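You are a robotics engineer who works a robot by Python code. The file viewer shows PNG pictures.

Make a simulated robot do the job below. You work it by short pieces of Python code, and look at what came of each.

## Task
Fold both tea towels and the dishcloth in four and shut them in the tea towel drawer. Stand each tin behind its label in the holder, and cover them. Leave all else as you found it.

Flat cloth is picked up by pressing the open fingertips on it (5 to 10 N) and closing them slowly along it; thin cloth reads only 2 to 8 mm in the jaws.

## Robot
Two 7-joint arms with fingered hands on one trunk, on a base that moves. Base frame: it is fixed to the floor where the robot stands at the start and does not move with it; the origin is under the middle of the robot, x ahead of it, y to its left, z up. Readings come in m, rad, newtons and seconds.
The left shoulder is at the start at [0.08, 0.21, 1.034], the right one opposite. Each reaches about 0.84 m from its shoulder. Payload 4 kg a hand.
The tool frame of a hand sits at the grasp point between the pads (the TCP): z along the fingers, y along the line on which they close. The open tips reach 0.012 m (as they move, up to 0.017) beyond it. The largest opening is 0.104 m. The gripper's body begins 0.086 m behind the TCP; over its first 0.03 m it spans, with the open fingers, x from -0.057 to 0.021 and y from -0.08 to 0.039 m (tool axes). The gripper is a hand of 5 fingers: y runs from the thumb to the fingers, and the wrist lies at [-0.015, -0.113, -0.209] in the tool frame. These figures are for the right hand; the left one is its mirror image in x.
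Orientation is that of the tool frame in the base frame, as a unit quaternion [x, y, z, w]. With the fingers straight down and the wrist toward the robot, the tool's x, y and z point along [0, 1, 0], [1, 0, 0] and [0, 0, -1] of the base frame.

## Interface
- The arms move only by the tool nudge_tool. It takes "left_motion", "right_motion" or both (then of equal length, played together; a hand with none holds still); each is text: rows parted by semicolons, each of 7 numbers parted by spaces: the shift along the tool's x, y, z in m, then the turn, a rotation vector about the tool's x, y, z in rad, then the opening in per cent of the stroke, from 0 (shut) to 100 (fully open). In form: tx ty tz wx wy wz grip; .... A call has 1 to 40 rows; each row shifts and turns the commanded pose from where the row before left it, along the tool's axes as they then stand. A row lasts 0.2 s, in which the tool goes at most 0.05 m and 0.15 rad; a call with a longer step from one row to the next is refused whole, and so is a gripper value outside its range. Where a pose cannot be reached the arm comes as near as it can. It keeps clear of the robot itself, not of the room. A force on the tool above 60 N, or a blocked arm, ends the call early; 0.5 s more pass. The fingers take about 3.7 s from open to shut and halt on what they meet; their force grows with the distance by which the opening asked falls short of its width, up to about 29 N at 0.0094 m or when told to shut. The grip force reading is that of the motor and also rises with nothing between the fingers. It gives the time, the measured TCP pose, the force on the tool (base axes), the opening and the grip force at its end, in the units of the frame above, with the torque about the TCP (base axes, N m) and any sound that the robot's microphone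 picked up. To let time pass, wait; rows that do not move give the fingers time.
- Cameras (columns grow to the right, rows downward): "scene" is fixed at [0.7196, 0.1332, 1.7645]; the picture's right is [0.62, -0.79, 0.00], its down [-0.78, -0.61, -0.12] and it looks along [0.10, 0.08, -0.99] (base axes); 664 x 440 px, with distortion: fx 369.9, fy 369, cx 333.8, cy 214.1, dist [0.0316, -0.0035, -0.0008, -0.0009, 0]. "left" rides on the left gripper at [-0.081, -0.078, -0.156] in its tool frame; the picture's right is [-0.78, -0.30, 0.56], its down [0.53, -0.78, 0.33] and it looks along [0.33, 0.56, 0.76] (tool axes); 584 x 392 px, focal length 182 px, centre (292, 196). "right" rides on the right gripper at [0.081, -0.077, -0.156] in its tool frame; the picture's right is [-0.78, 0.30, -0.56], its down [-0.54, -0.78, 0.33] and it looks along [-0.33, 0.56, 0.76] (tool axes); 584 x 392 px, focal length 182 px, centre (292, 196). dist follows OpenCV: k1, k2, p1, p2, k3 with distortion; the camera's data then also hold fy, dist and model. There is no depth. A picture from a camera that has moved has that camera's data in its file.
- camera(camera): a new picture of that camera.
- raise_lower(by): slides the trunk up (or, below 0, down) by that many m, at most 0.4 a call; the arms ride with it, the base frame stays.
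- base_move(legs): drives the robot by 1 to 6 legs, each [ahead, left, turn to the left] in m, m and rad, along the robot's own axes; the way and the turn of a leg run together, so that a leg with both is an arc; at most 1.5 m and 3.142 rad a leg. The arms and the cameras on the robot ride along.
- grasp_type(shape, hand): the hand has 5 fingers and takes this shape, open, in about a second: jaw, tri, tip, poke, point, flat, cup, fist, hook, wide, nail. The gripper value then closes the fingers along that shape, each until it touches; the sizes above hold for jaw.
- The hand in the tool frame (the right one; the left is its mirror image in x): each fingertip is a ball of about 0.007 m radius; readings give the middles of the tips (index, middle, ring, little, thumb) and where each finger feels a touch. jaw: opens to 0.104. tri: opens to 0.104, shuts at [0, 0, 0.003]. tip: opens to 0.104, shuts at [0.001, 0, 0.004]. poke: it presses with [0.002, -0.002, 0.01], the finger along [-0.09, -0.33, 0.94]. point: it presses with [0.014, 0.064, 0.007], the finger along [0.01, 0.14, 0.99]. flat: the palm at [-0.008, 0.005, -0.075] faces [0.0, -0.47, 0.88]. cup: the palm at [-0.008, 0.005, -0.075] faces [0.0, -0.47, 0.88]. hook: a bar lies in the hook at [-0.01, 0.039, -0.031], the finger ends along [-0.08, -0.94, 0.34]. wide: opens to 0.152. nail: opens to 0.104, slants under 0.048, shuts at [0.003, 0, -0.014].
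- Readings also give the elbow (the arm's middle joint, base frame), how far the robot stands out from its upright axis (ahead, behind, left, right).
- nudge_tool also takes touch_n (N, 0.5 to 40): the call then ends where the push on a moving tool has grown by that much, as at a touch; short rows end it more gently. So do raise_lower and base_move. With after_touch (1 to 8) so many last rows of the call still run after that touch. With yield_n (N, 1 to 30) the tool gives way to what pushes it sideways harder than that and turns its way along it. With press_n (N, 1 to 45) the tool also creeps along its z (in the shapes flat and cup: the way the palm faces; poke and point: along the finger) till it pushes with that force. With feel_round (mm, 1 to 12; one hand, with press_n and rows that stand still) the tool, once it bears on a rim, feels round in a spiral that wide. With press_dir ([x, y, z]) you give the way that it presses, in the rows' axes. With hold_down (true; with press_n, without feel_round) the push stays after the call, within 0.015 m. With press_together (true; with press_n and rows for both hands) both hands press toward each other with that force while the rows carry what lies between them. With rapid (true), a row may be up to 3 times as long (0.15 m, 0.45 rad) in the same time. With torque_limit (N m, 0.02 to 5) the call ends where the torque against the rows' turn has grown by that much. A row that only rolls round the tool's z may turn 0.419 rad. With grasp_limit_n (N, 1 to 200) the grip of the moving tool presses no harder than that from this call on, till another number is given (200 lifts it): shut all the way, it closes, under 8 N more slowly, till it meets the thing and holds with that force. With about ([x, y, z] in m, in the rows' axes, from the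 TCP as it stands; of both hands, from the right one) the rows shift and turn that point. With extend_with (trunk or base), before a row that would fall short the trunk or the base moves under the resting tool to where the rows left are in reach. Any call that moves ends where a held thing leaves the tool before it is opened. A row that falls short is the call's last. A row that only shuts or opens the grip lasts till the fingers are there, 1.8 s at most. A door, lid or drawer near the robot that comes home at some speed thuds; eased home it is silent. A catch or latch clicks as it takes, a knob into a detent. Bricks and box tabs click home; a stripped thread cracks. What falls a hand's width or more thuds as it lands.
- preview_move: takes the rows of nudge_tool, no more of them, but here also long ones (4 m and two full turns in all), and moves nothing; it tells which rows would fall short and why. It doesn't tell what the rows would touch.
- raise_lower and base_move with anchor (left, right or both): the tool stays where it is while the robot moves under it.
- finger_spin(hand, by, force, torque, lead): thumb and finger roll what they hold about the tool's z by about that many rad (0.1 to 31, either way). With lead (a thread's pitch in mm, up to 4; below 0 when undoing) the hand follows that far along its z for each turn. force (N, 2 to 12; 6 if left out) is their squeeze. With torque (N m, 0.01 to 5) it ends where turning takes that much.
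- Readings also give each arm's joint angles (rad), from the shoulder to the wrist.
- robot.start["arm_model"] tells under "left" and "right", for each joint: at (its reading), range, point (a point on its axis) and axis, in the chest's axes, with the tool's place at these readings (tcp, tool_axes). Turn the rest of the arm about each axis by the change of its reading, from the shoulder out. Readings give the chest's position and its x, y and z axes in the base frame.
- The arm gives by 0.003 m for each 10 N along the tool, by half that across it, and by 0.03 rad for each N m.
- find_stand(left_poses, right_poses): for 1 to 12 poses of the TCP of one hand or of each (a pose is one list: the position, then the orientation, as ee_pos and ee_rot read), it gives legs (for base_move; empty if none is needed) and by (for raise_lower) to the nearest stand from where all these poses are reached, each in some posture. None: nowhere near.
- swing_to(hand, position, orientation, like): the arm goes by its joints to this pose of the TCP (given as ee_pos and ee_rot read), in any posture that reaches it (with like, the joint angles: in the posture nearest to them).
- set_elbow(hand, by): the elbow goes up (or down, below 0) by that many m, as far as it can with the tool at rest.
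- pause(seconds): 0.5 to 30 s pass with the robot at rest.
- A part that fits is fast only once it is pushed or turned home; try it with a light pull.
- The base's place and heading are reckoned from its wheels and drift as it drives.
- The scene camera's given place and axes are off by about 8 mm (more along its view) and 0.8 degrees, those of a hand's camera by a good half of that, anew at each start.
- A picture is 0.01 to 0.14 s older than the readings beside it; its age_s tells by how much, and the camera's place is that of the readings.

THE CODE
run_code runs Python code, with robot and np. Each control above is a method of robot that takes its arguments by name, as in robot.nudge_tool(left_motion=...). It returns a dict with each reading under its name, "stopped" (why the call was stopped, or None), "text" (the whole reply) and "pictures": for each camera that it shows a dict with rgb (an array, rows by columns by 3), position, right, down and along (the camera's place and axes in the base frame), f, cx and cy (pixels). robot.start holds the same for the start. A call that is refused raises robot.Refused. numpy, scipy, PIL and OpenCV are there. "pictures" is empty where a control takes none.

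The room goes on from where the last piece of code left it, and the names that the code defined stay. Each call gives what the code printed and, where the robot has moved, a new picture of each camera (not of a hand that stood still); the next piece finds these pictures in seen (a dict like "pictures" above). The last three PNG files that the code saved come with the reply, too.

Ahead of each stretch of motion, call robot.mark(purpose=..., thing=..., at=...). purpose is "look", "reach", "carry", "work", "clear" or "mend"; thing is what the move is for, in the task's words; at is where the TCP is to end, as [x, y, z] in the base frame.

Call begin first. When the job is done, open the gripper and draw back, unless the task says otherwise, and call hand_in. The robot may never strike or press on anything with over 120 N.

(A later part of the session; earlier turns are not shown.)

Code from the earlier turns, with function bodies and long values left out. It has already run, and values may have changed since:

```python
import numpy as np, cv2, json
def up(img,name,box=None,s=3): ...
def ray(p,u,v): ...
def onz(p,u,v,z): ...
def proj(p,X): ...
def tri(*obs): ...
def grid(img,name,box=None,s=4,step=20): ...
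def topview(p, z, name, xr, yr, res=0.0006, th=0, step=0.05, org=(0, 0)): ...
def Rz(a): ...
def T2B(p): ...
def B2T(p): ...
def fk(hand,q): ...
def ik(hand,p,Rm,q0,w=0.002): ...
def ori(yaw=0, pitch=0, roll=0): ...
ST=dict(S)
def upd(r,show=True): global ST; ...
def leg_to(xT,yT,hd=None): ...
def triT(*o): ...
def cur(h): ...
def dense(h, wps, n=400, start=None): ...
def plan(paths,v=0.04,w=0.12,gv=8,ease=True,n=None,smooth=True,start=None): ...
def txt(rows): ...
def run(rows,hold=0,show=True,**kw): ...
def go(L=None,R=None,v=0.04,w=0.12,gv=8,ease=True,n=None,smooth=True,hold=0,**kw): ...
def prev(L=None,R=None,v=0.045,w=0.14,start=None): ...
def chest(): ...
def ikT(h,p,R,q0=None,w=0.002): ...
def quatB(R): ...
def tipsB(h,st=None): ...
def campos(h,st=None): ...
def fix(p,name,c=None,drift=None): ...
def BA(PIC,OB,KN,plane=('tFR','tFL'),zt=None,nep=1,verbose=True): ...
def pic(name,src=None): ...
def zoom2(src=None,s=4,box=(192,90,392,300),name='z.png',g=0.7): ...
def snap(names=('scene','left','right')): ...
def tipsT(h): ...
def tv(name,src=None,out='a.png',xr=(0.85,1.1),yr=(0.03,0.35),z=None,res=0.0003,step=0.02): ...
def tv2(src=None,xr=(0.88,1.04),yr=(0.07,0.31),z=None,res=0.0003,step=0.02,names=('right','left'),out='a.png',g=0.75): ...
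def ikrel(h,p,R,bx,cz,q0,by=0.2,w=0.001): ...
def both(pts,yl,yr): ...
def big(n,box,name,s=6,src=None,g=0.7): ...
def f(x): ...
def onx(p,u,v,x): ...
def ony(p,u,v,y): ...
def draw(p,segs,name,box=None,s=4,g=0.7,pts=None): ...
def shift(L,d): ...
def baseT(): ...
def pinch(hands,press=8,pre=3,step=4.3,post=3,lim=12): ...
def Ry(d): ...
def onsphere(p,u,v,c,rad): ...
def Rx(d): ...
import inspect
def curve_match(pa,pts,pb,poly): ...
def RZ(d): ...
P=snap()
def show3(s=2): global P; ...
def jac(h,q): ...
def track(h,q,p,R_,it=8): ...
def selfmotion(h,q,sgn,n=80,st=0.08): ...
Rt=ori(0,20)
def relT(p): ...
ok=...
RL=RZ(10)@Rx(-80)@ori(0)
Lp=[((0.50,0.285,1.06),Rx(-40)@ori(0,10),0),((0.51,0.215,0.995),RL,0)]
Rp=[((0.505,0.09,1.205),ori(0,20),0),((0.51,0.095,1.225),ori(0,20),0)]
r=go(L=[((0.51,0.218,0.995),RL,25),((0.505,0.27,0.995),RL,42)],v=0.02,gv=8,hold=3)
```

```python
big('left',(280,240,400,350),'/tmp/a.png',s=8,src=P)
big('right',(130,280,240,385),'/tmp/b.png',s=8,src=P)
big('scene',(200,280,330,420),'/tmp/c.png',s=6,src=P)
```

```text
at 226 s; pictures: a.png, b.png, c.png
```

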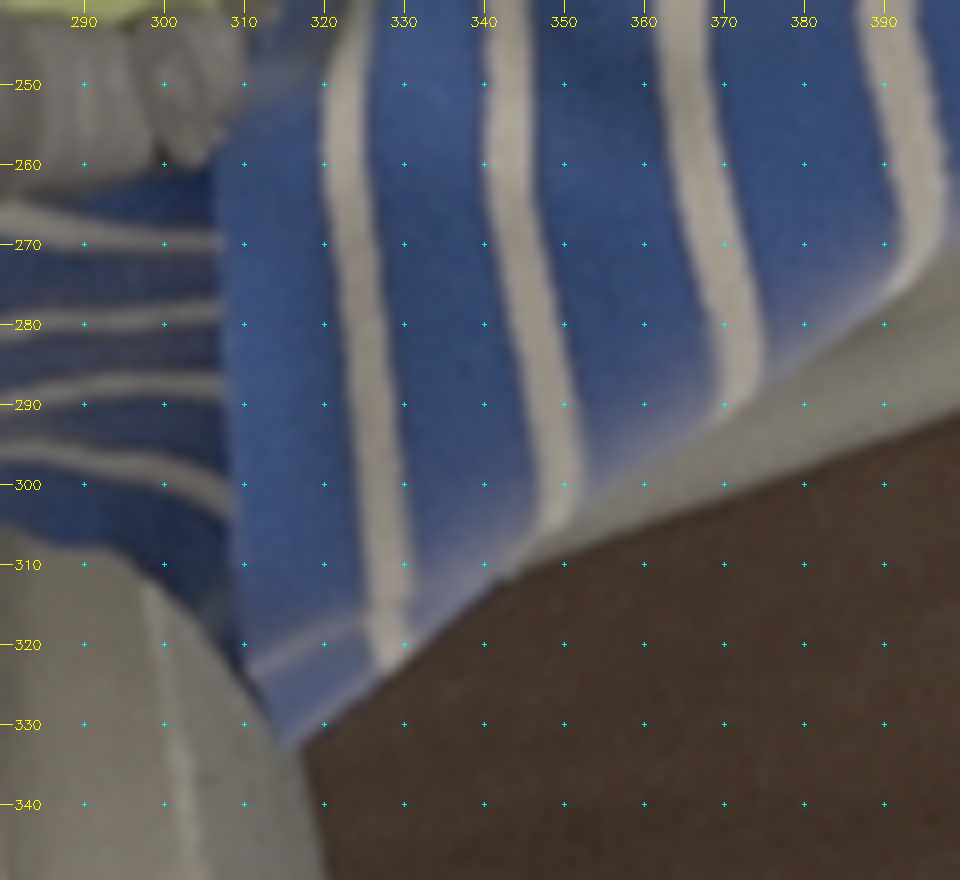

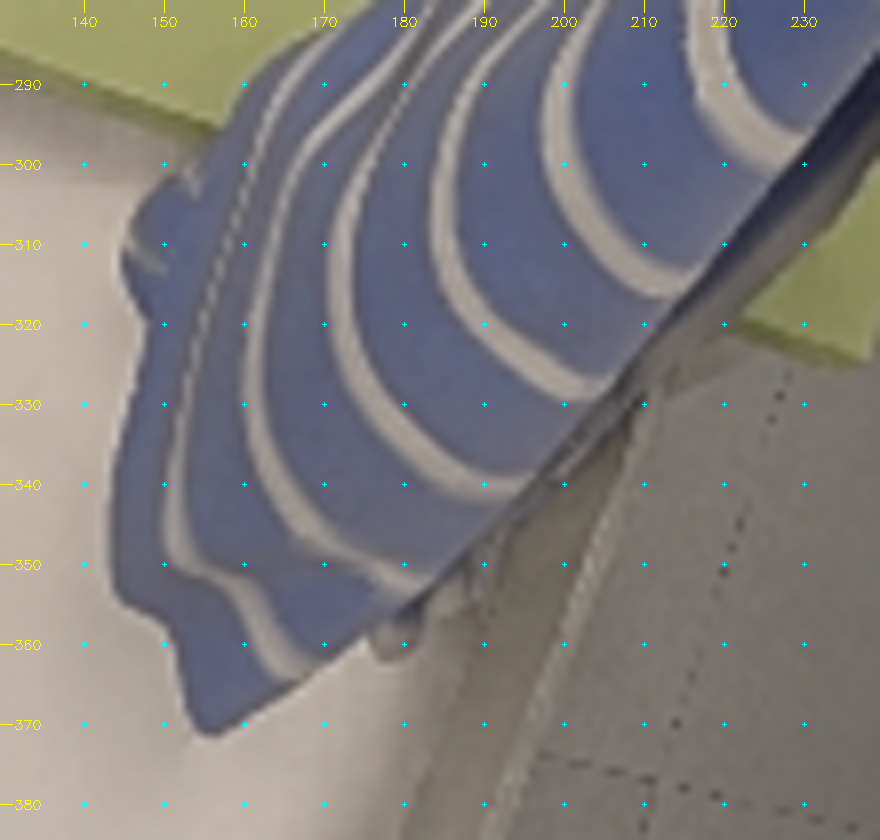

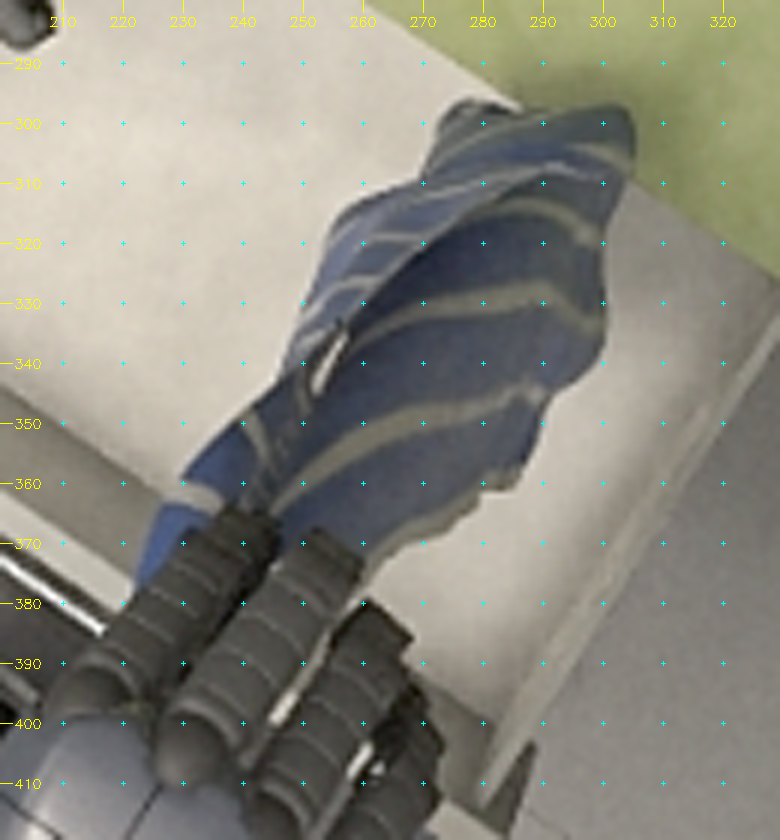

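```python
pl,pr=pic('left',P),pic('right',P)
for n,a,b in [('corner',(316,333),(155.5,371.5)),('s1',(328,323),(167,364)),('s2',(349,305),(182,353)),('s3',(371,290),(193,341)),('s4',(392,275),(204,329)),('edge kink',(311,324),(151,357))]:
    print(n,triT((pl,*a),(pr,*b)))
_=0
# long edge
def cm(pa,pts,pb,poly,rng=(0.15,0.6)):
    poly=np.array(poly,float)
    dense=np.concatenate([np.linspace(poly[i],poly[i+1],30) for i in range(len(poly)-1)])
    for u,v in pts:
        o=np.array(pa['position']); X1=onz(pa,u,v,o[2]-0.2); d=(np.array(X1)-o); d/=np.linalg.norm(d)
        best=min(((np.min(np.linalg.norm(dense-np.array(proj(pb,o+d*s)).ravel()[:2],axis=1)),s) for s in np.arange(*rng,0.001)))
        print((u,v),round(best[0],2),np.round(B2T(o+d*best[1]),3))
cm(pr,[(144,354),(143.5,340),(147,322)],pl,[(311,324),(308,300),(307,270),(306,258)],rng=(0.25,0.6))
```

```text
corner (array([0.4244, 0.0921, 0.8441]), [0.0013, 0.0013])
s1 (array([0.4336, 0.0842, 0.8687]), [0.0011, 0.0011])
s2 (array([0.4467, 0.0787, 0.9165]), [0.003, 0.003])
s3 (array([0.4556, 0.0812, 0.9645]), [0.0024, 0.0024])
s4 (array([0.4638, 0.0831, 1.0056]), [0.0021, 0.0021])
edge kink (array([0.4378, 0.1119, 0.8544]), [0.0003, 0.0003])
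(144, 354) 0.33 [0.438 0.126 0.867]
(143.5, 340) 0.09 [0.453 0.14  0.881]
(147, 322) 0.24 [0.474 0.151 0.895]
at 226 s; pictures: none, as the robot has not moved
```

```python
print(proj(pl,T2B(cur('right')[0])), [np.round(proj(pr,T2B(t)),1) for t in tipsT('left')])
print(B2T(np.array(pl['position'])),B2T(np.array(pr['position'])))
P0=P; P=snap()
big('left',(280,240,400,350),'/tmp/a.png',s=8,src=P)
big('right',(130,280,240,385),'/tmp/b.png',s=8,src=P)
big('scene',(200,280,330,420),'/tmp/c.png',s=6,src=P)
```

```text
[[557.9764 152.4855]] [array([[104.2, 234. ]]), array([[102.1, 239.2]]), array([[ 95.9, 242.8]]), array([[ 83.8, 241.7]]), array([[ 70.7, 275.1]])]
[0.3985 0.3934 1.101 ] [0.3835 0.1757 1.3431]
at 226 s; pictures: a.png, b.png, c.png
```

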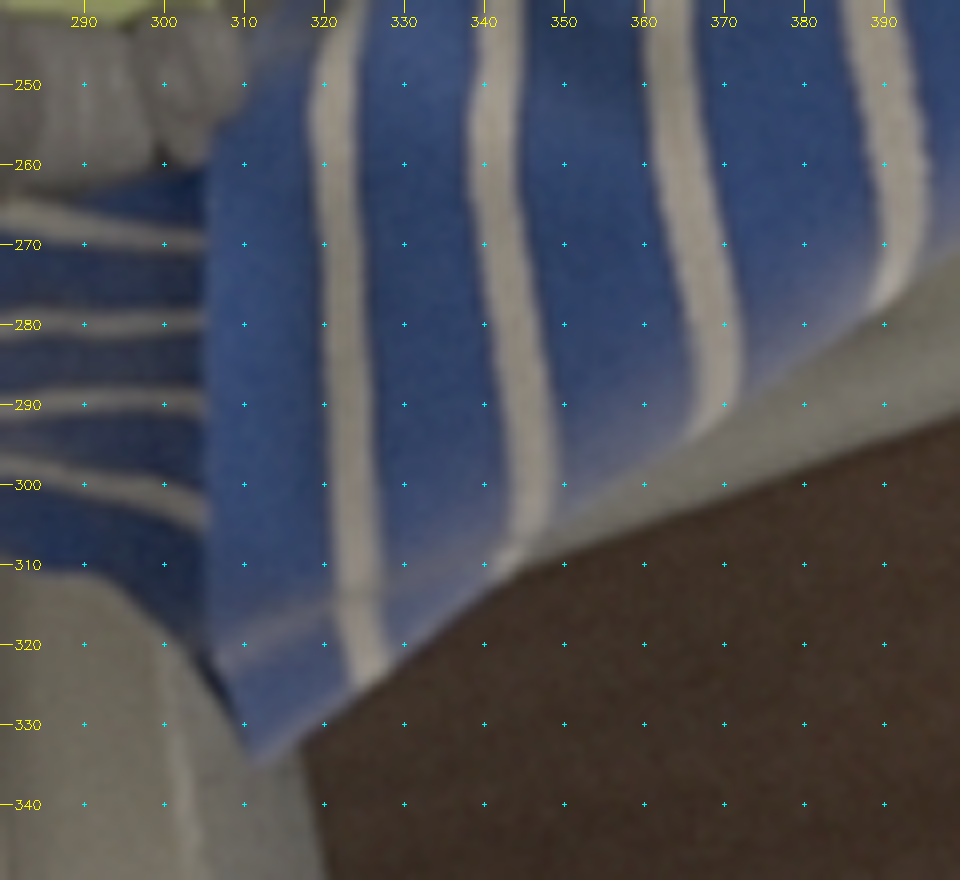

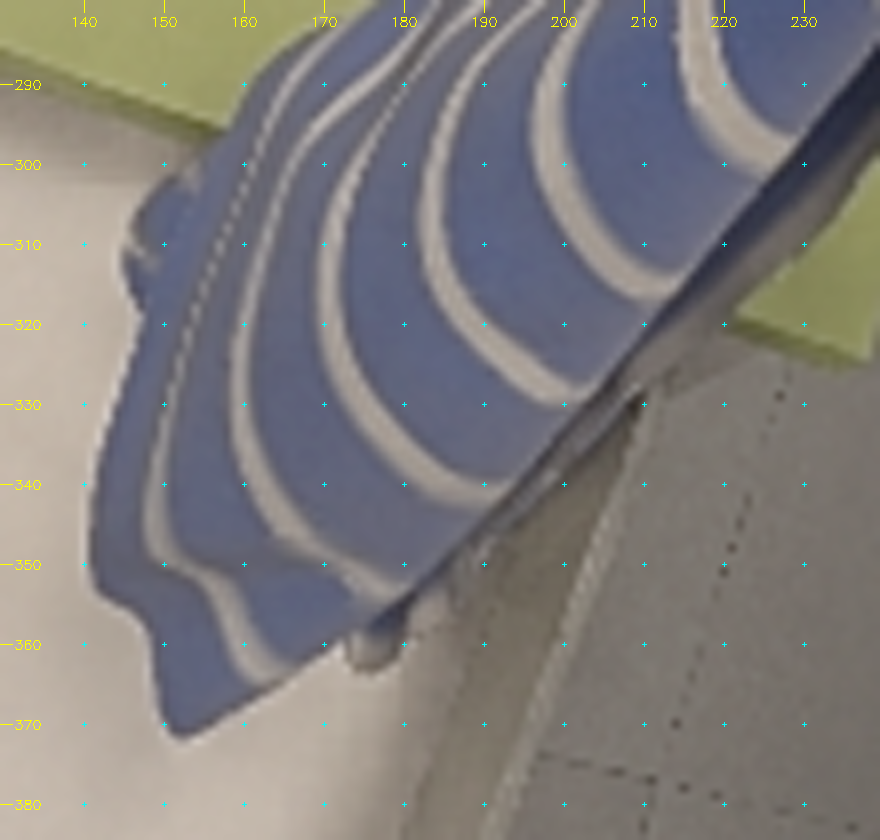

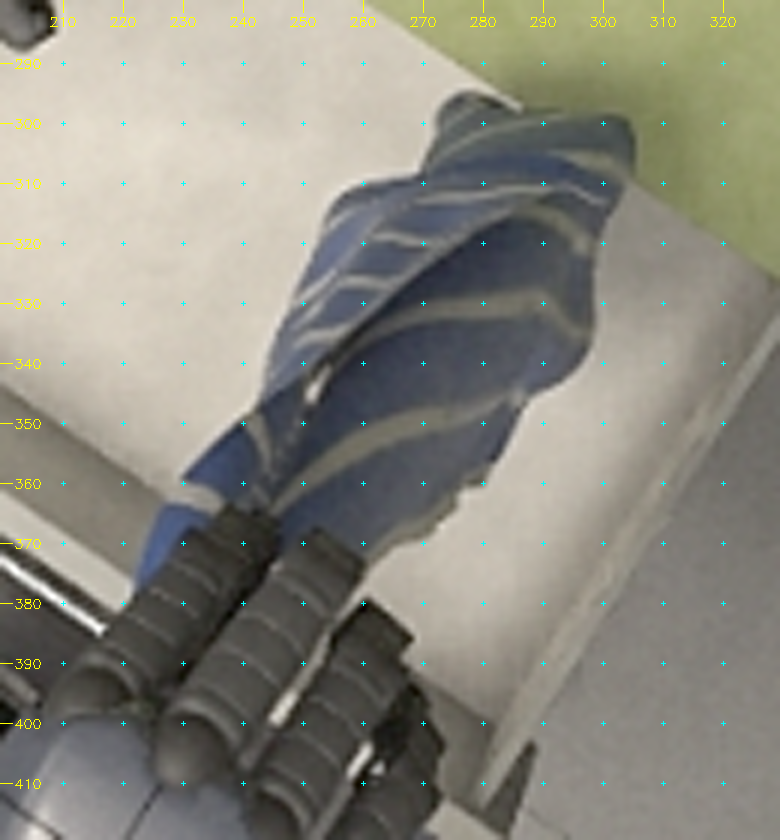

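```python
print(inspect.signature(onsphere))
ps=pic('scene',P); pl=pic('left',P)
big('scene',(235,285,315,365),'/tmp/c.png',s=12,src=P)
big('left',(290,150,460,280),'/tmp/a.png',s=6,src=P)
C=T2B(cur('right')[0])
o=np.array(ps['position'])
for (u,v),rr in [((301,313),0.31),((293,308),0.31),((290,312),0.277),((272,320),0.243),((262,328),0.21)]:
    d=np.array(onz(ps,u,v,0.9))-o; d/=np.linalg.norm(d)
    b=d@(o-C); disc=b*b-((o-C)@(o-C)-rr*rr); s=-b+np.sqrt(disc); X=o+d*s
    print((u,v),np.round(B2T(X),3),np.round(proj(pl,X),1))
```

```text
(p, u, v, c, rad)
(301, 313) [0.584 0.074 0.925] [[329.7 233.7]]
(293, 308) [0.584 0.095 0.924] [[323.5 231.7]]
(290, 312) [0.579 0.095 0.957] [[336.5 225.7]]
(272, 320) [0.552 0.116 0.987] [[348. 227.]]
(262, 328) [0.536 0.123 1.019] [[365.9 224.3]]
at 226 s; pictures: c.png, a.png
```

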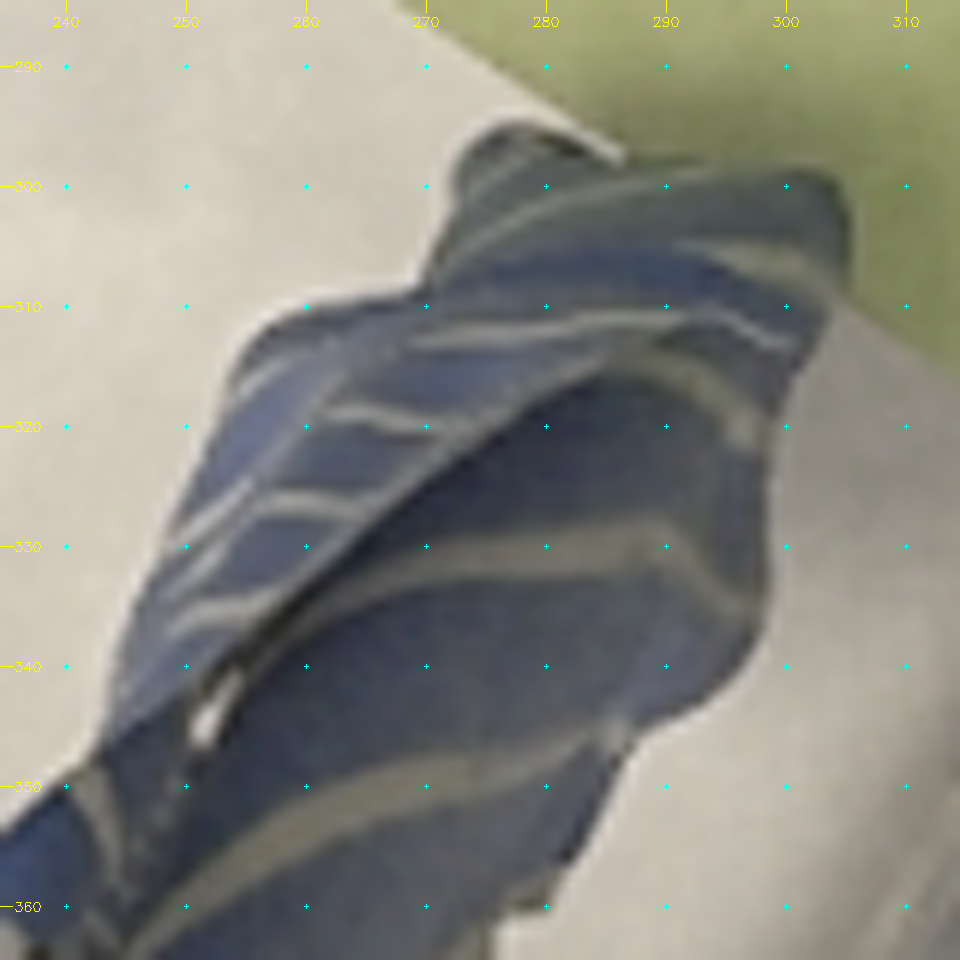

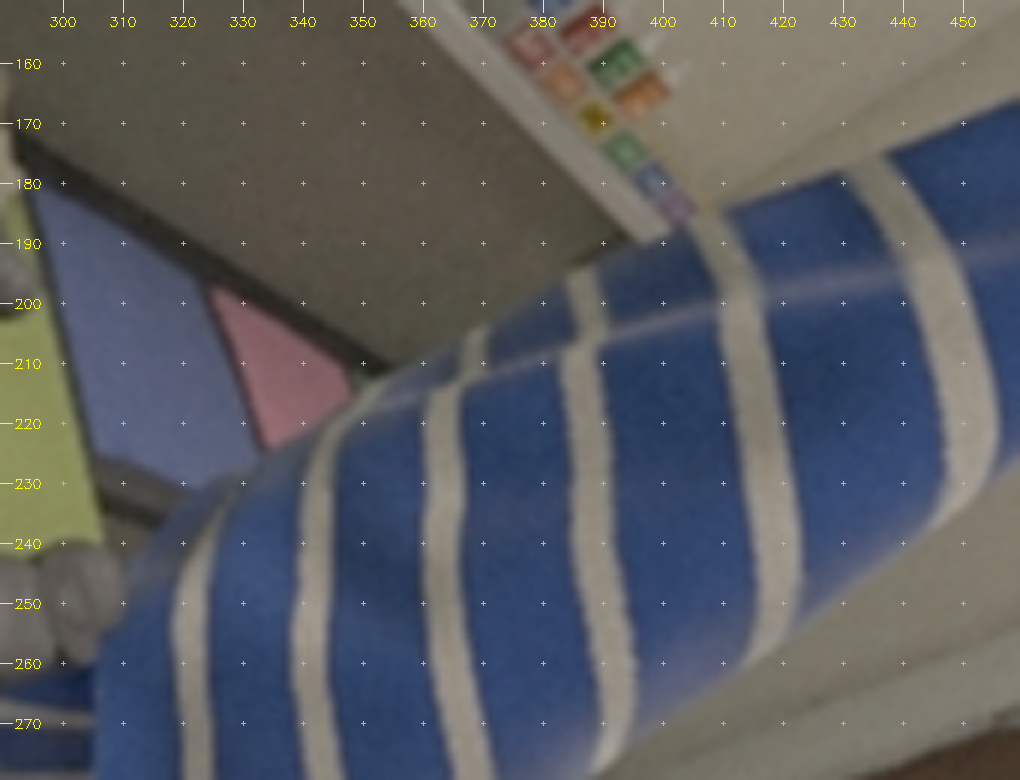

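```python
for yw,pt_,pit in [(130,(0.48,0.13,1.215),20),(130,(0.48,0.13,1.215),35),(150,(0.47,0.13,1.215),30),(110,(0.48,0.13,1.215),20)]:
    r=prev(R=[((0.495,0.11,1.22),ori(yw/2,(20+pit)/2),0),(pt_,ori(yw,pit),0)])
    q=np.array(ST['right_joint angles'])
    for t in np.linspace(0,1,10):
        q,e,js=ikT('right',np.array([0.51,0.095,1.225])*(1-t)+np.array(pt_)*t,ori(yw*t,20+(pit-20)*t),q0=q)
    print(yw,pit,np.round(q,2),round(e,4),np.round(js[3],2))
```

```text
every row is in reach
right fingertips at the last pose, as now bent (base frame): [[0.455, 0.175, 1.215], [0.469, 0.185, 1.215], [0.483, 0.195, 1.216], [0.495, 0.204, 1.229], [0.468, 0.169, 1.213]]
130 20 [ 0.29  1.19 -0.83  1.17  1.97 -1.99 -1.29] 0.0 [ 0.38 -0.13  1.23]
every row is in reach
right fingertips at the last pose, as now bent (base frame): [[0.455, 0.174, 1.218], [0.469, 0.185, 1.218], [0.483, 0.194, 1.218], [0.497, 0.202, 1.229], [0.467, 0.169, 1.212]]
130 35 [ 0.3   1.14 -0.84  1.04  2.15 -1.99 -1.36] 0.0 [ 0.37 -0.13  1.22]
every row is in reach
right fingertips at the last pose, as now bent (base frame): [[0.445, 0.17, 1.217], [0.454, 0.184, 1.217], [0.464, 0.198, 1.217], [0.474, 0.21, 1.229], [0.458, 0.169, 1.212]]
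150 30 [ 0.22  1.63 -1.76  0.87  2.81 -1.99 -1.89] 0.0003 [ 0.41 -0.13  1.37]
every row is in reach
right fingertips at the last pose, as now bent (base frame): [[0.457, 0.178, 1.215], [0.473, 0.183, 1.215], [0.49, 0.187, 1.216], [0.504, 0.193, 1.228], [0.466, 0.169, 1.213]]
110 20 [ 0.38  1.03 -0.7   1.43  1.79 -1.84 -1.  ] 0.0 [ 0.35 -0.14  1.19]
at 226 s; pictures: scene
```

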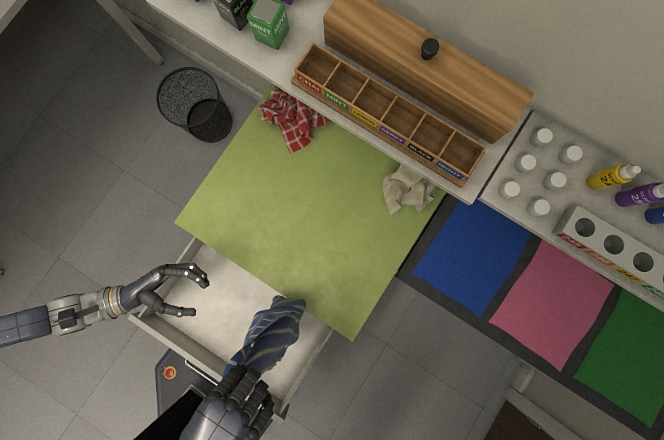

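```python
robot.mark(purpose='mend',thing='blue tea towel: turn the free corner to the left hand',at=list(map(float,T2B(np.array([0.465,0.11,1.22])))))
RL=RZ(-15)@Rx(-85)@ori(0)
r=go(R=[((0.48,0.105,1.222),ori(65,20),0),((0.465,0.11,1.22),ori(130,20),0)],L=[((0.49,0.275,0.97),RZ(-2)@Rx(-82)@ori(0),42),((0.47,0.275,0.945),RL,40)],w=0.11,hold=4)
show3()
```

```text
t 231.3 stopped None
  left T [0.4696 0.2751 0.9444] F [ 0.8 -1.5 -0.7] gap 0.0421 gf 0.2 elb [0.25 0.63 1.18] q [ 1.23  0.89 -2.38  1.13  0.23  0.96  1.98]
  right T [0.465  0.1097 1.2205] F [-0.1  2.4  0.6] gap 0.0061 gf 11.8 elb [ 0.36 -0.17  1.26] q [ 0.44  1.27 -1.03  1.26  2.16 -1.9  -1.3 ]
  >> ["left joints allow a turn about the tool's z of: [1.047, -0.873]", "right joints allow a turn about the tool's z of: [4.014, -1.047]"]
at 232 s; pictures: scene, right, left, scene.png, left.png, right.png
```

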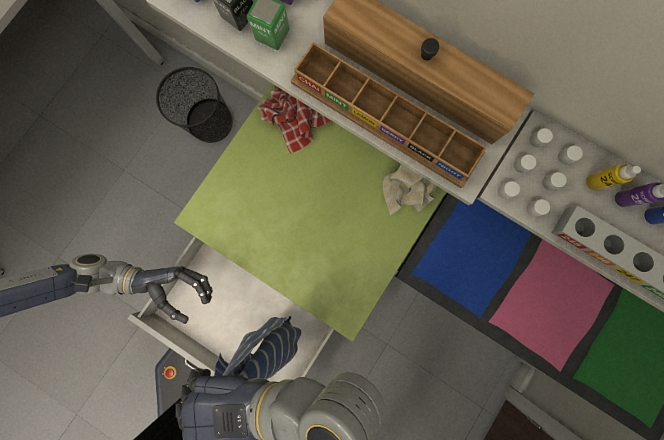

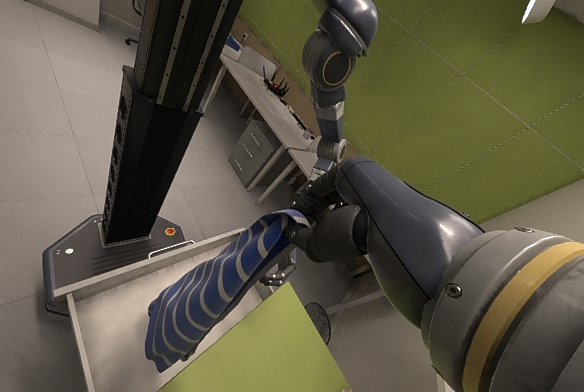

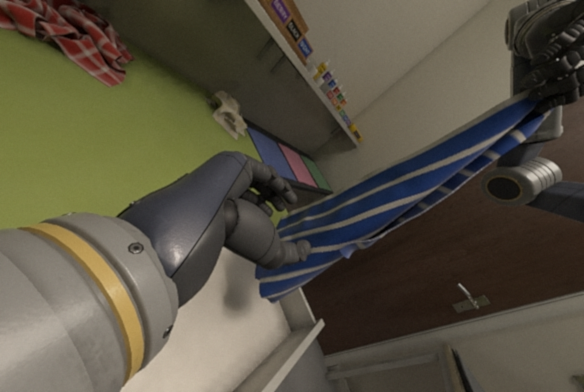

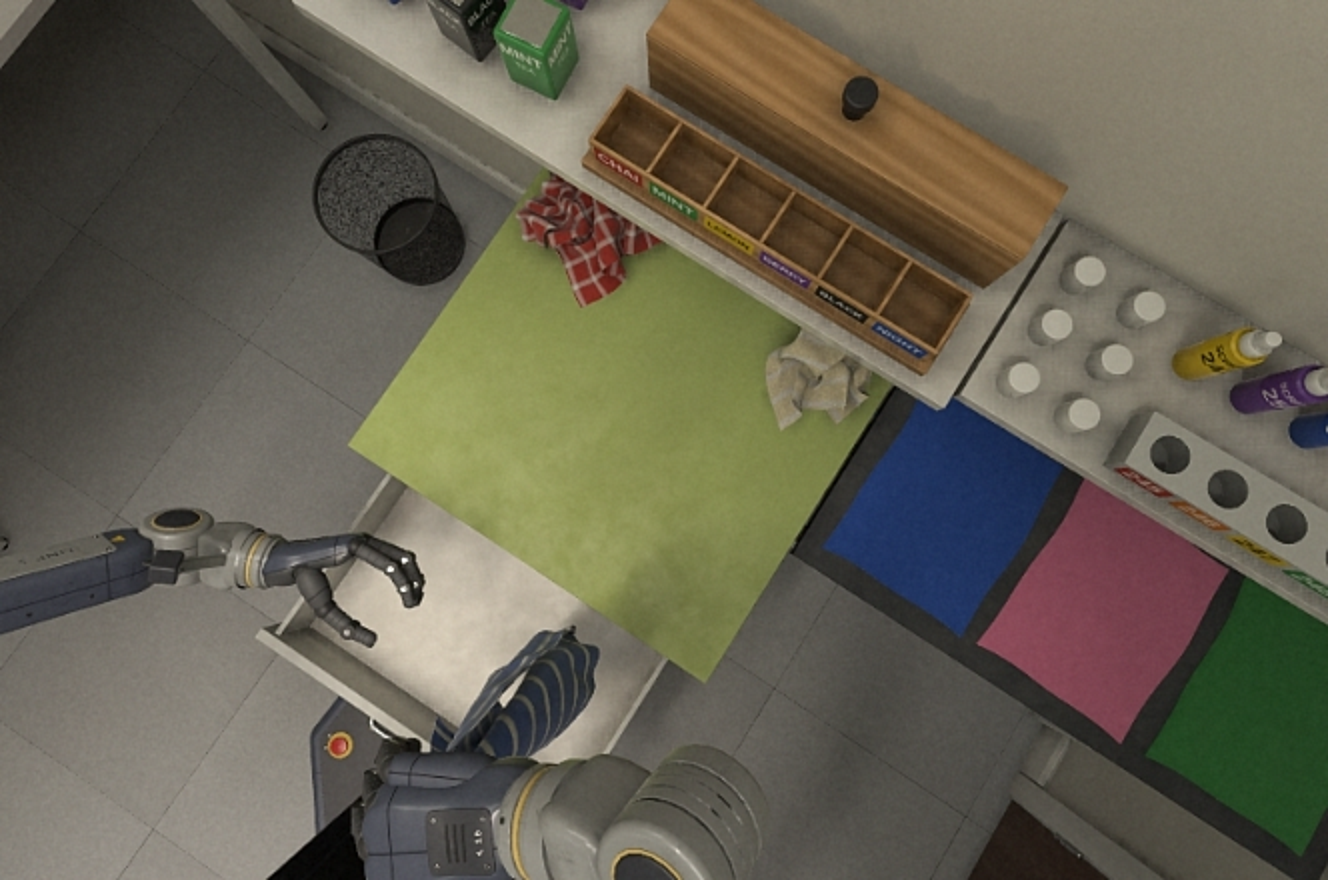

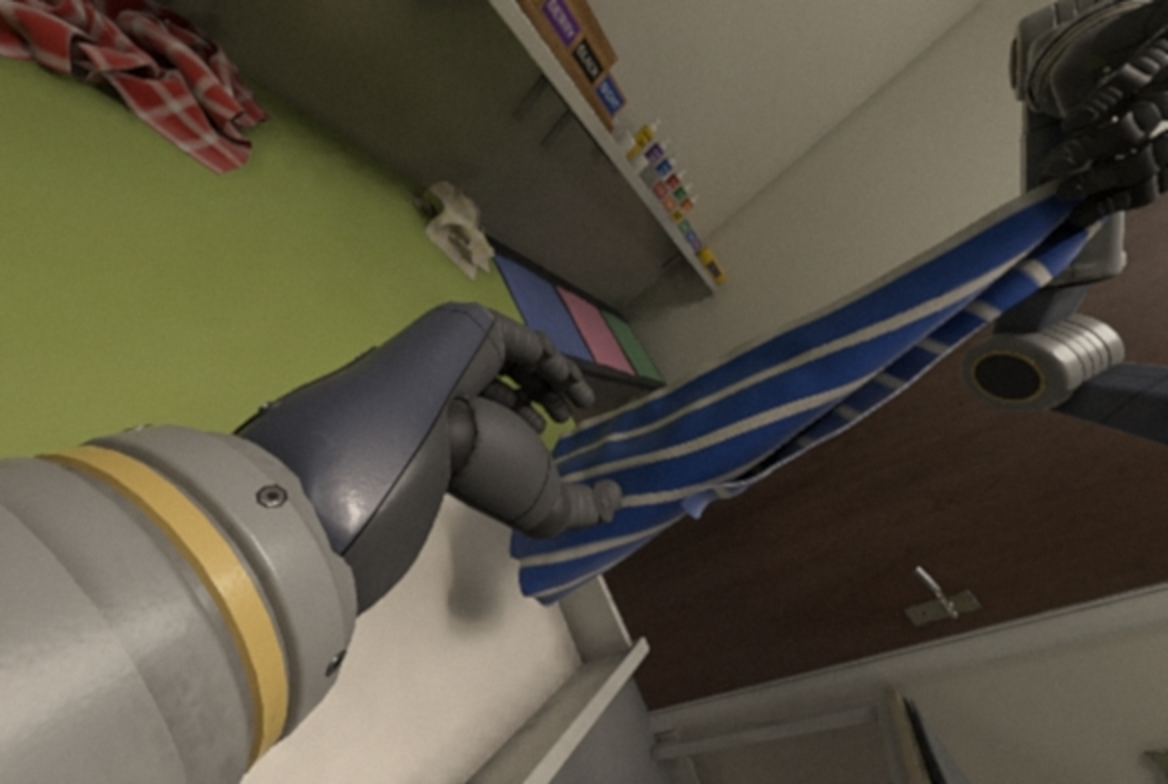

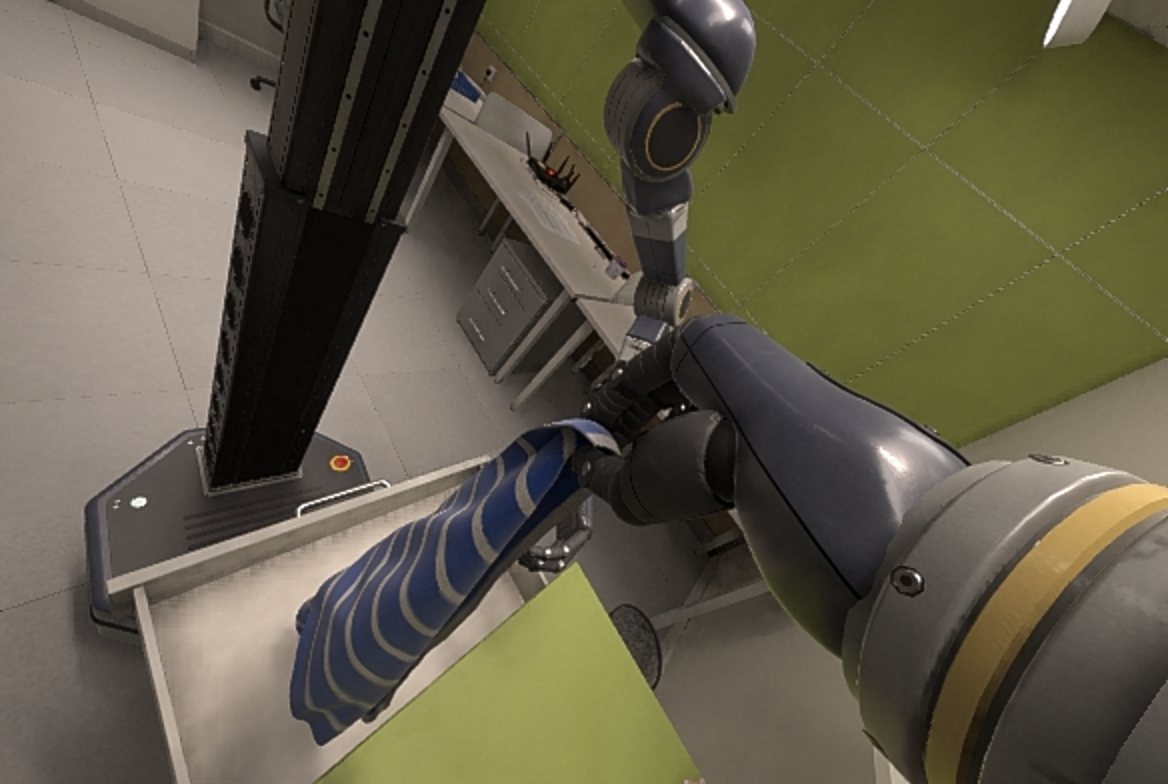

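```python
P=snap()
big('left',(310,195,430,285),'/tmp/a.png',s=9,src=P)
big('scene',(195,305,305,395),'/tmp/c.png',s=9,src=P)
ps=pic('scene',P); pl=pic('left',P)
C=T2B(cur('right')[0])
def sph(p,u,v,rr,far=True):
    o=np.array(p['position']); d=np.array(onz(p,u,v,o[2]-0.3))-o; d/=np.linalg.norm(d)
    b=d@(o-C); disc=b*b-((o-C)@(o-C)-rr*rr); s=-b+np.sqrt(max(disc,0))*(1 if far else -1); return o+d*s
for u,v in [(217,358),(220,362)]:
    X=sph(ps,u,v,0.31); print(np.round(B2T(X),3),proj(pl,X))
```

```text
[0.406 0.177 0.924] [[336.5421 263.5462]]
[0.402 0.167 0.922] [[339.3818 264.6666]]
at 232 s; pictures: a.png, c.png
```

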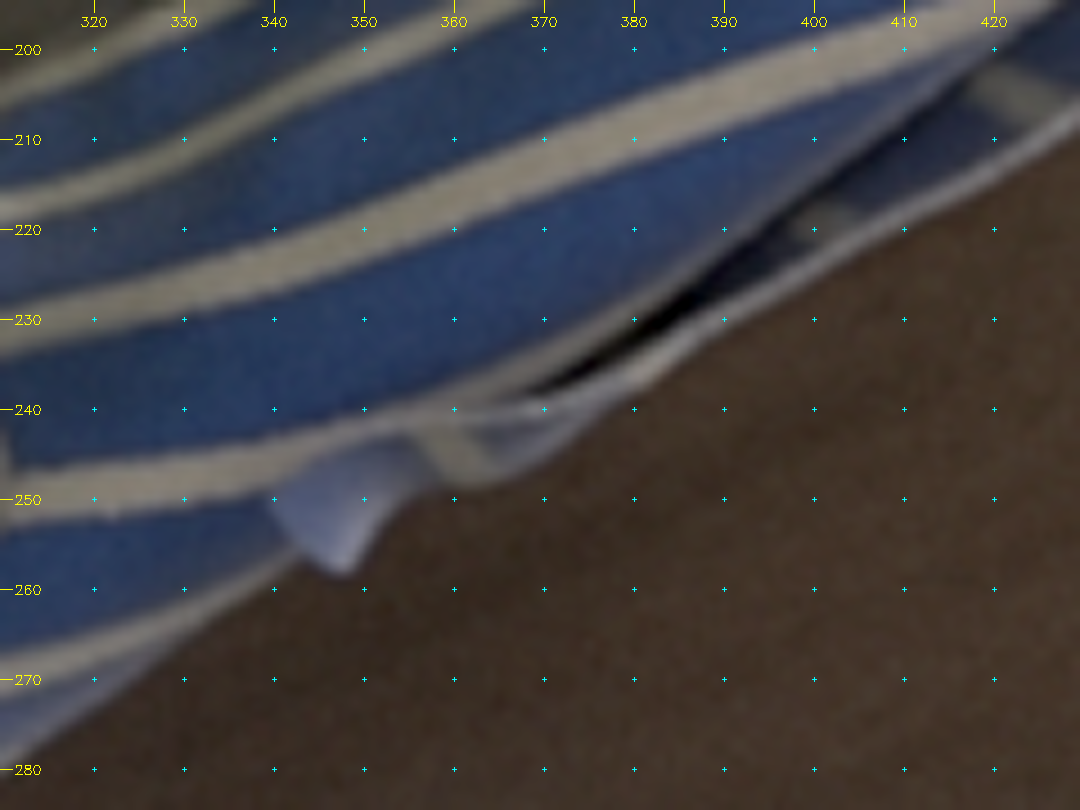

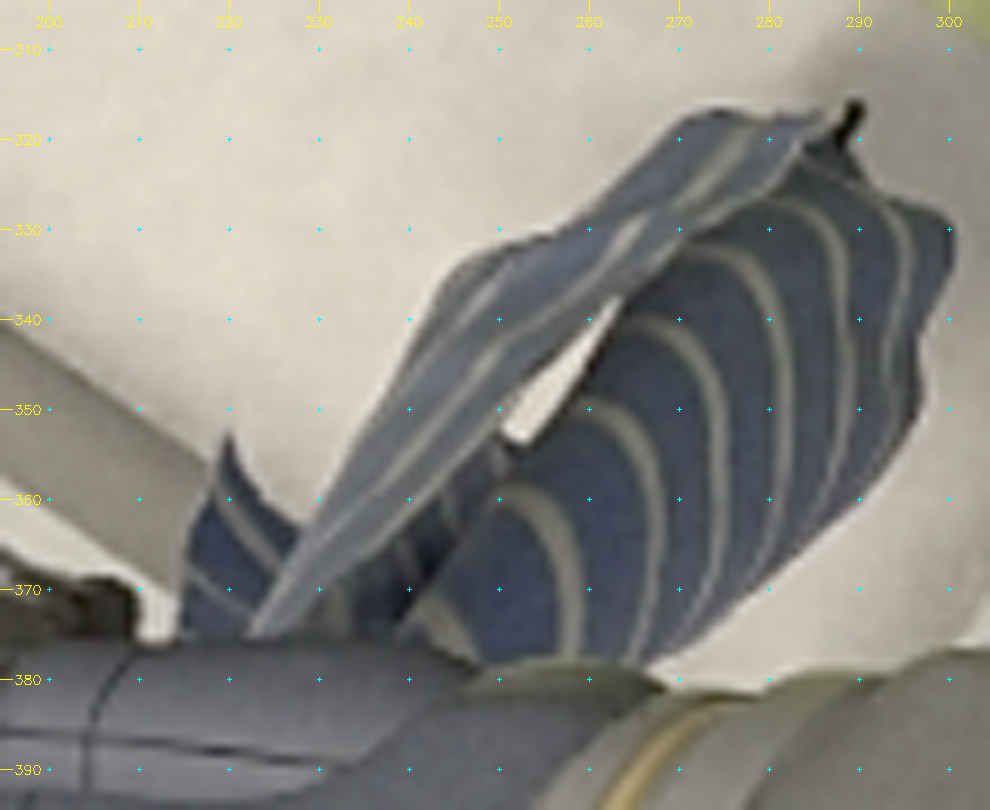

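```python
print('corner',triT((ps,220,352.5),(pl,340,250)))
print('corner b',triT((ps,220,352.5),(pl,343,245)))
print('s1 hem',triT((ps,218.5,359),(pl,355.5,241)))
print('s2 hem',triT((ps,215,367.5),(pl,380,236)))
print('s1 in',triT((ps,226,368),(pl,364,248.5)))
print('edge in',triT((ps,227,363),(pl,347.5,258)))
```

```text
corner (array([0.4221, 0.176 , 0.9376]), [0.0021, 0.0021])
corner b (array([0.4256, 0.1751, 0.9453]), [0.0015, 0.0015])
s1 hem (array([0.4212, 0.1682, 0.9627]), [0.0002, 0.0002])
s2 hem (array([0.4138, 0.1612, 0.993 ]), [0.0021, 0.0021])
s1 in (array([0.4093, 0.1451, 0.9598]), [0.0041, 0.0041])
edge in (array([0.408 , 0.1516, 0.9317]), [0.004, 0.004])
at 232 s; pictures: none, as the robot has not moved
```

```python
RL=RZ(-20)@Rx(-87)@ori(0)
Lp=[((0.433,0.21,0.955),RL,36),((0.414,0.156,0.956),RL,30)]
r=prev(L=Lp)
if 'fall short' not in r['text']:
    robot.mark(purpose='reach',thing='blue tea towel, free corner',at=list(map(float,T2B(np.array([0.414,0.156,0.956])))))
    r=go(L=Lp,v=0.025)
    r=go(L=[((0.414,0.156,0.956),RL,0)],gv=5,ease=False,hold=2,grasp_limit_n=12)
    P=snap()
    big('left',(240,150,380,280),'/tmp/a.png',s=7,src=P)
    big('scene',(170,290,305,395),'/tmp/c.png',s=7,src=P)
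```

```text
every row is in reach
left fingertips at the last pose, as now bent (base frame): [[0.424, 0.181, 0.962], [0.425, 0.182, 0.945], [0.427, 0.186, 0.929], [0.432, 0.198, 0.914], [0.37, 0.197, 0.956]]
t 233.9 stopped None
  left T [0.4138 0.1557 0.9562] F [-0.3  0.2  0.4] gap 0.0315 gf 0.1 elb [0.26 0.59 1.14] q [ 1.16  0.73 -2.38  1.3   0.22  0.74  1.87]
  right T [0.4649 0.1097 1.2198] F [-0.1  2.3  1.3] gap 0.0061 gf 12.4 elb [ 0.36 -0.17  1.26] q [ 0.44  1.27 -1.03  1.26  2.15 -1.9  -1.3 ]
  >> ["left joints allow a turn about the tool's z of: [1.396, -1.047]"]
t 237.1 stopped None
  left T [0.4135 0.1559 0.9567] F [ 0.8 -0.3 -0.4] gap 0.0096 gf 11.6 elb [0.26 0.59 1.14] q [ 1.16  0.73 -2.38  1.31  0.22  0.73  1.87]
  right T [0.4648 0.1097 1.2199] F [0.1 2.4 1.2] gap 0.0061 gf 11.9 elb [ 0.36 -0.17  1.26] q [ 0.44  1.27 -1.03  1.26  2.15 -1.9  -1.3 ]
  >> ["left joints allow a turn about the tool's z of: [1.396, -1.047]"]
at 237 s; pictures: scene, left, a.png, c.png
```

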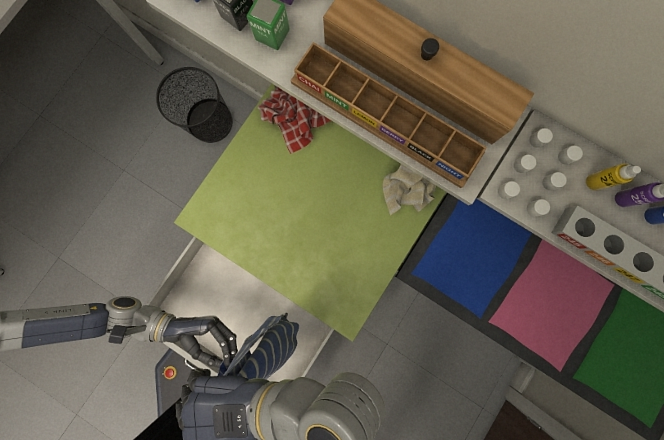

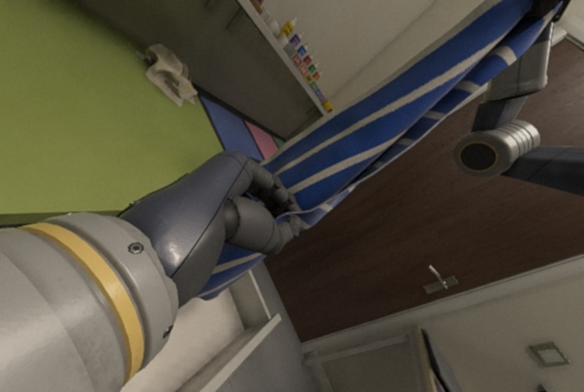

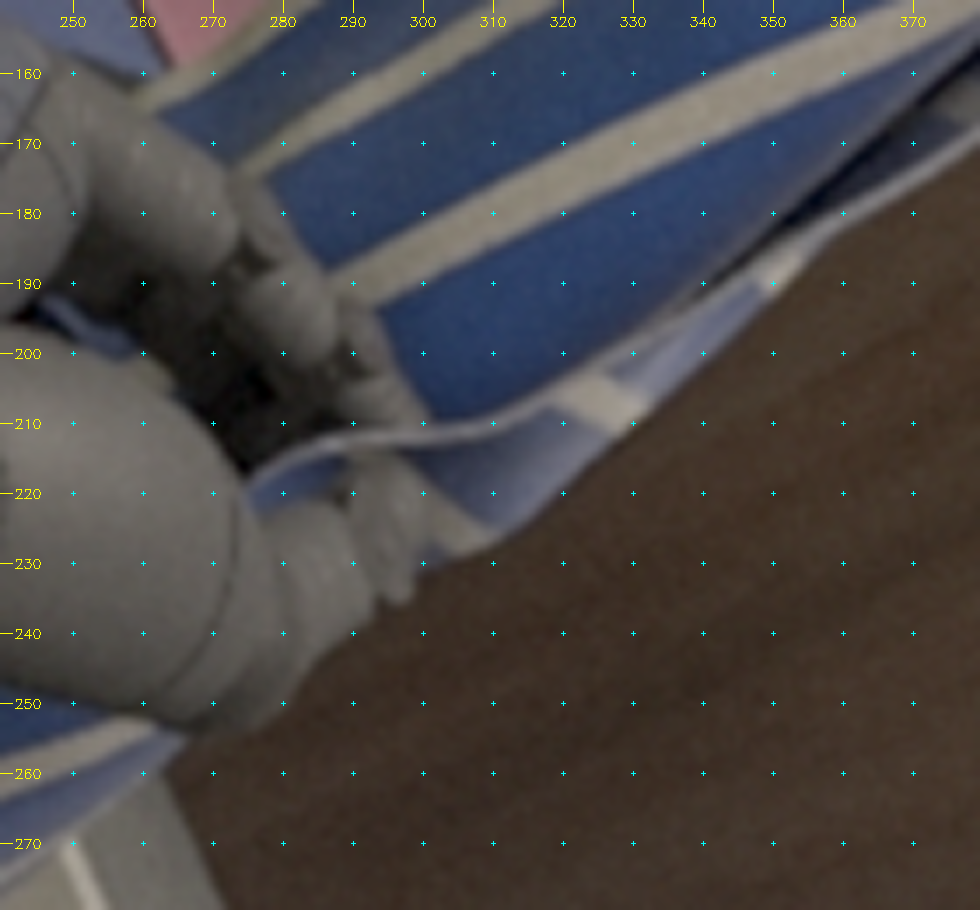

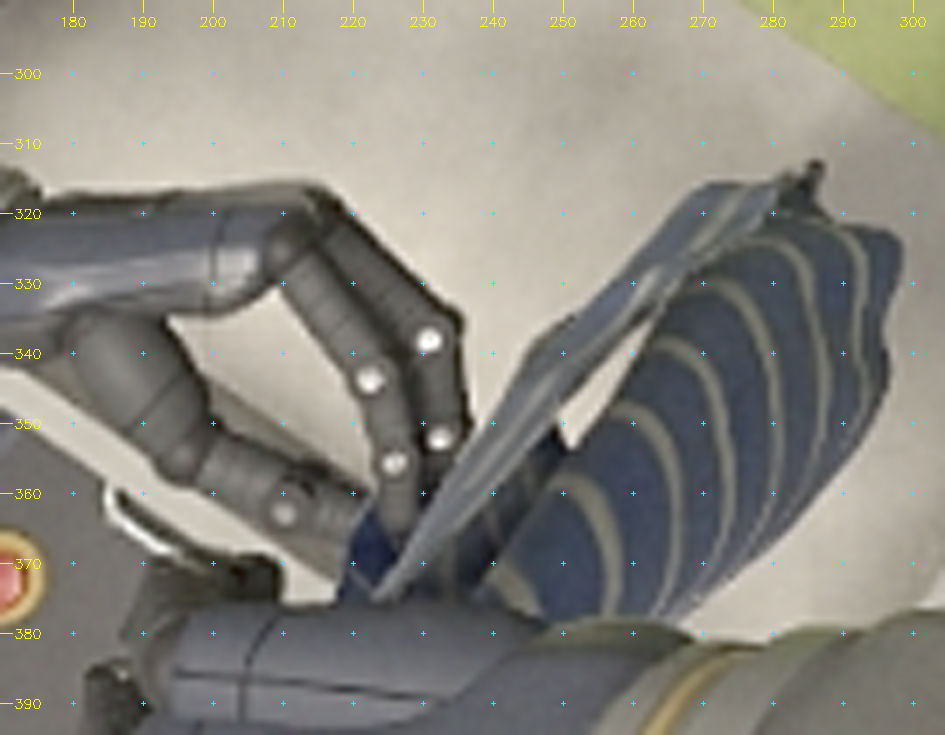

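```python
Lp=[((0.435,0.225,0.985),RZ(-12)@Rx(-72)@ori(0),0),((0.475,0.30,1.06),RZ(-4)@Rx(-48)@ori(0,8),0),((0.505,0.34,1.14),Rx(-22)@ori(0,16),0),((0.515,0.352,1.20),ori(0,20),0)]
Rp=[((0.475,0.10,1.215),ori(95,20),0),((0.49,0.088,1.21),ori(58,20),0),((0.505,0.078,1.205),ori(25,20),0),((0.515,0.072,1.20),ori(0,20),0)]
for a,b in zip(Lp,Rp): print(np.linalg.norm(np.array(a[0])-np.array(b[0])))
r=prev(L=Lp,R=Rp)
if 'fall short' not in r['text']:
    robot.mark(purpose='work',thing='blue tea towel: spread it between the hands',at=list(map(float,T2B(np.array([0.515,0.352,1.20])))))
    r=go(L=Lp,R=Rp,v=0.03,w=0.11,hold=2)
    show3()
```

```text
0.2648112535373073
0.2601326584648686
0.26994258648831243
0.27999999999999997
every row is in reach
left fingertips at the last pose, as now bent (base frame): [[0.491, 0.392, 1.2], [0.492, 0.409, 1.201], [0.486, 0.425, 1.202], [0.482, 0.441, 1.214], [0.479, 0.396, 1.199]]
right fingertips at the last pose, as now bent (base frame): [[0.515, 0.124, 1.2], [0.516, 0.107, 1.2], [0.514, 0.09, 1.202], [0.514, 0.075, 1.214], [0.504, 0.116, 1.199]]
t 242.3 stopped None
  left T [0.5144 0.353  1.2001] F [ 0.2  0.9 -1.1] gap 0.0095 gf 11.7 elb [0.3  0.66 1.41] q [ 1.11  1.74 -1.61  2.44  0.63 -1.35  1.61]
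  right T [0.515  0.0714 1.2008] F [-1.2  0.6  0.3] gap 0.0061 gf 12.5 elb [ 0.32 -0.22  1.23] q [ 0.65  1.18 -1.35  2.27  0.39 -1.69  1.15]
  >> ["left joints allow a turn about the tool's z of: [0.175, -1.222]", "right joints allow a turn about the tool's z of: [0.349, -4.363]"]
at 243 s; pictures: scene, right, left, scene.png, left.png, right.png
```

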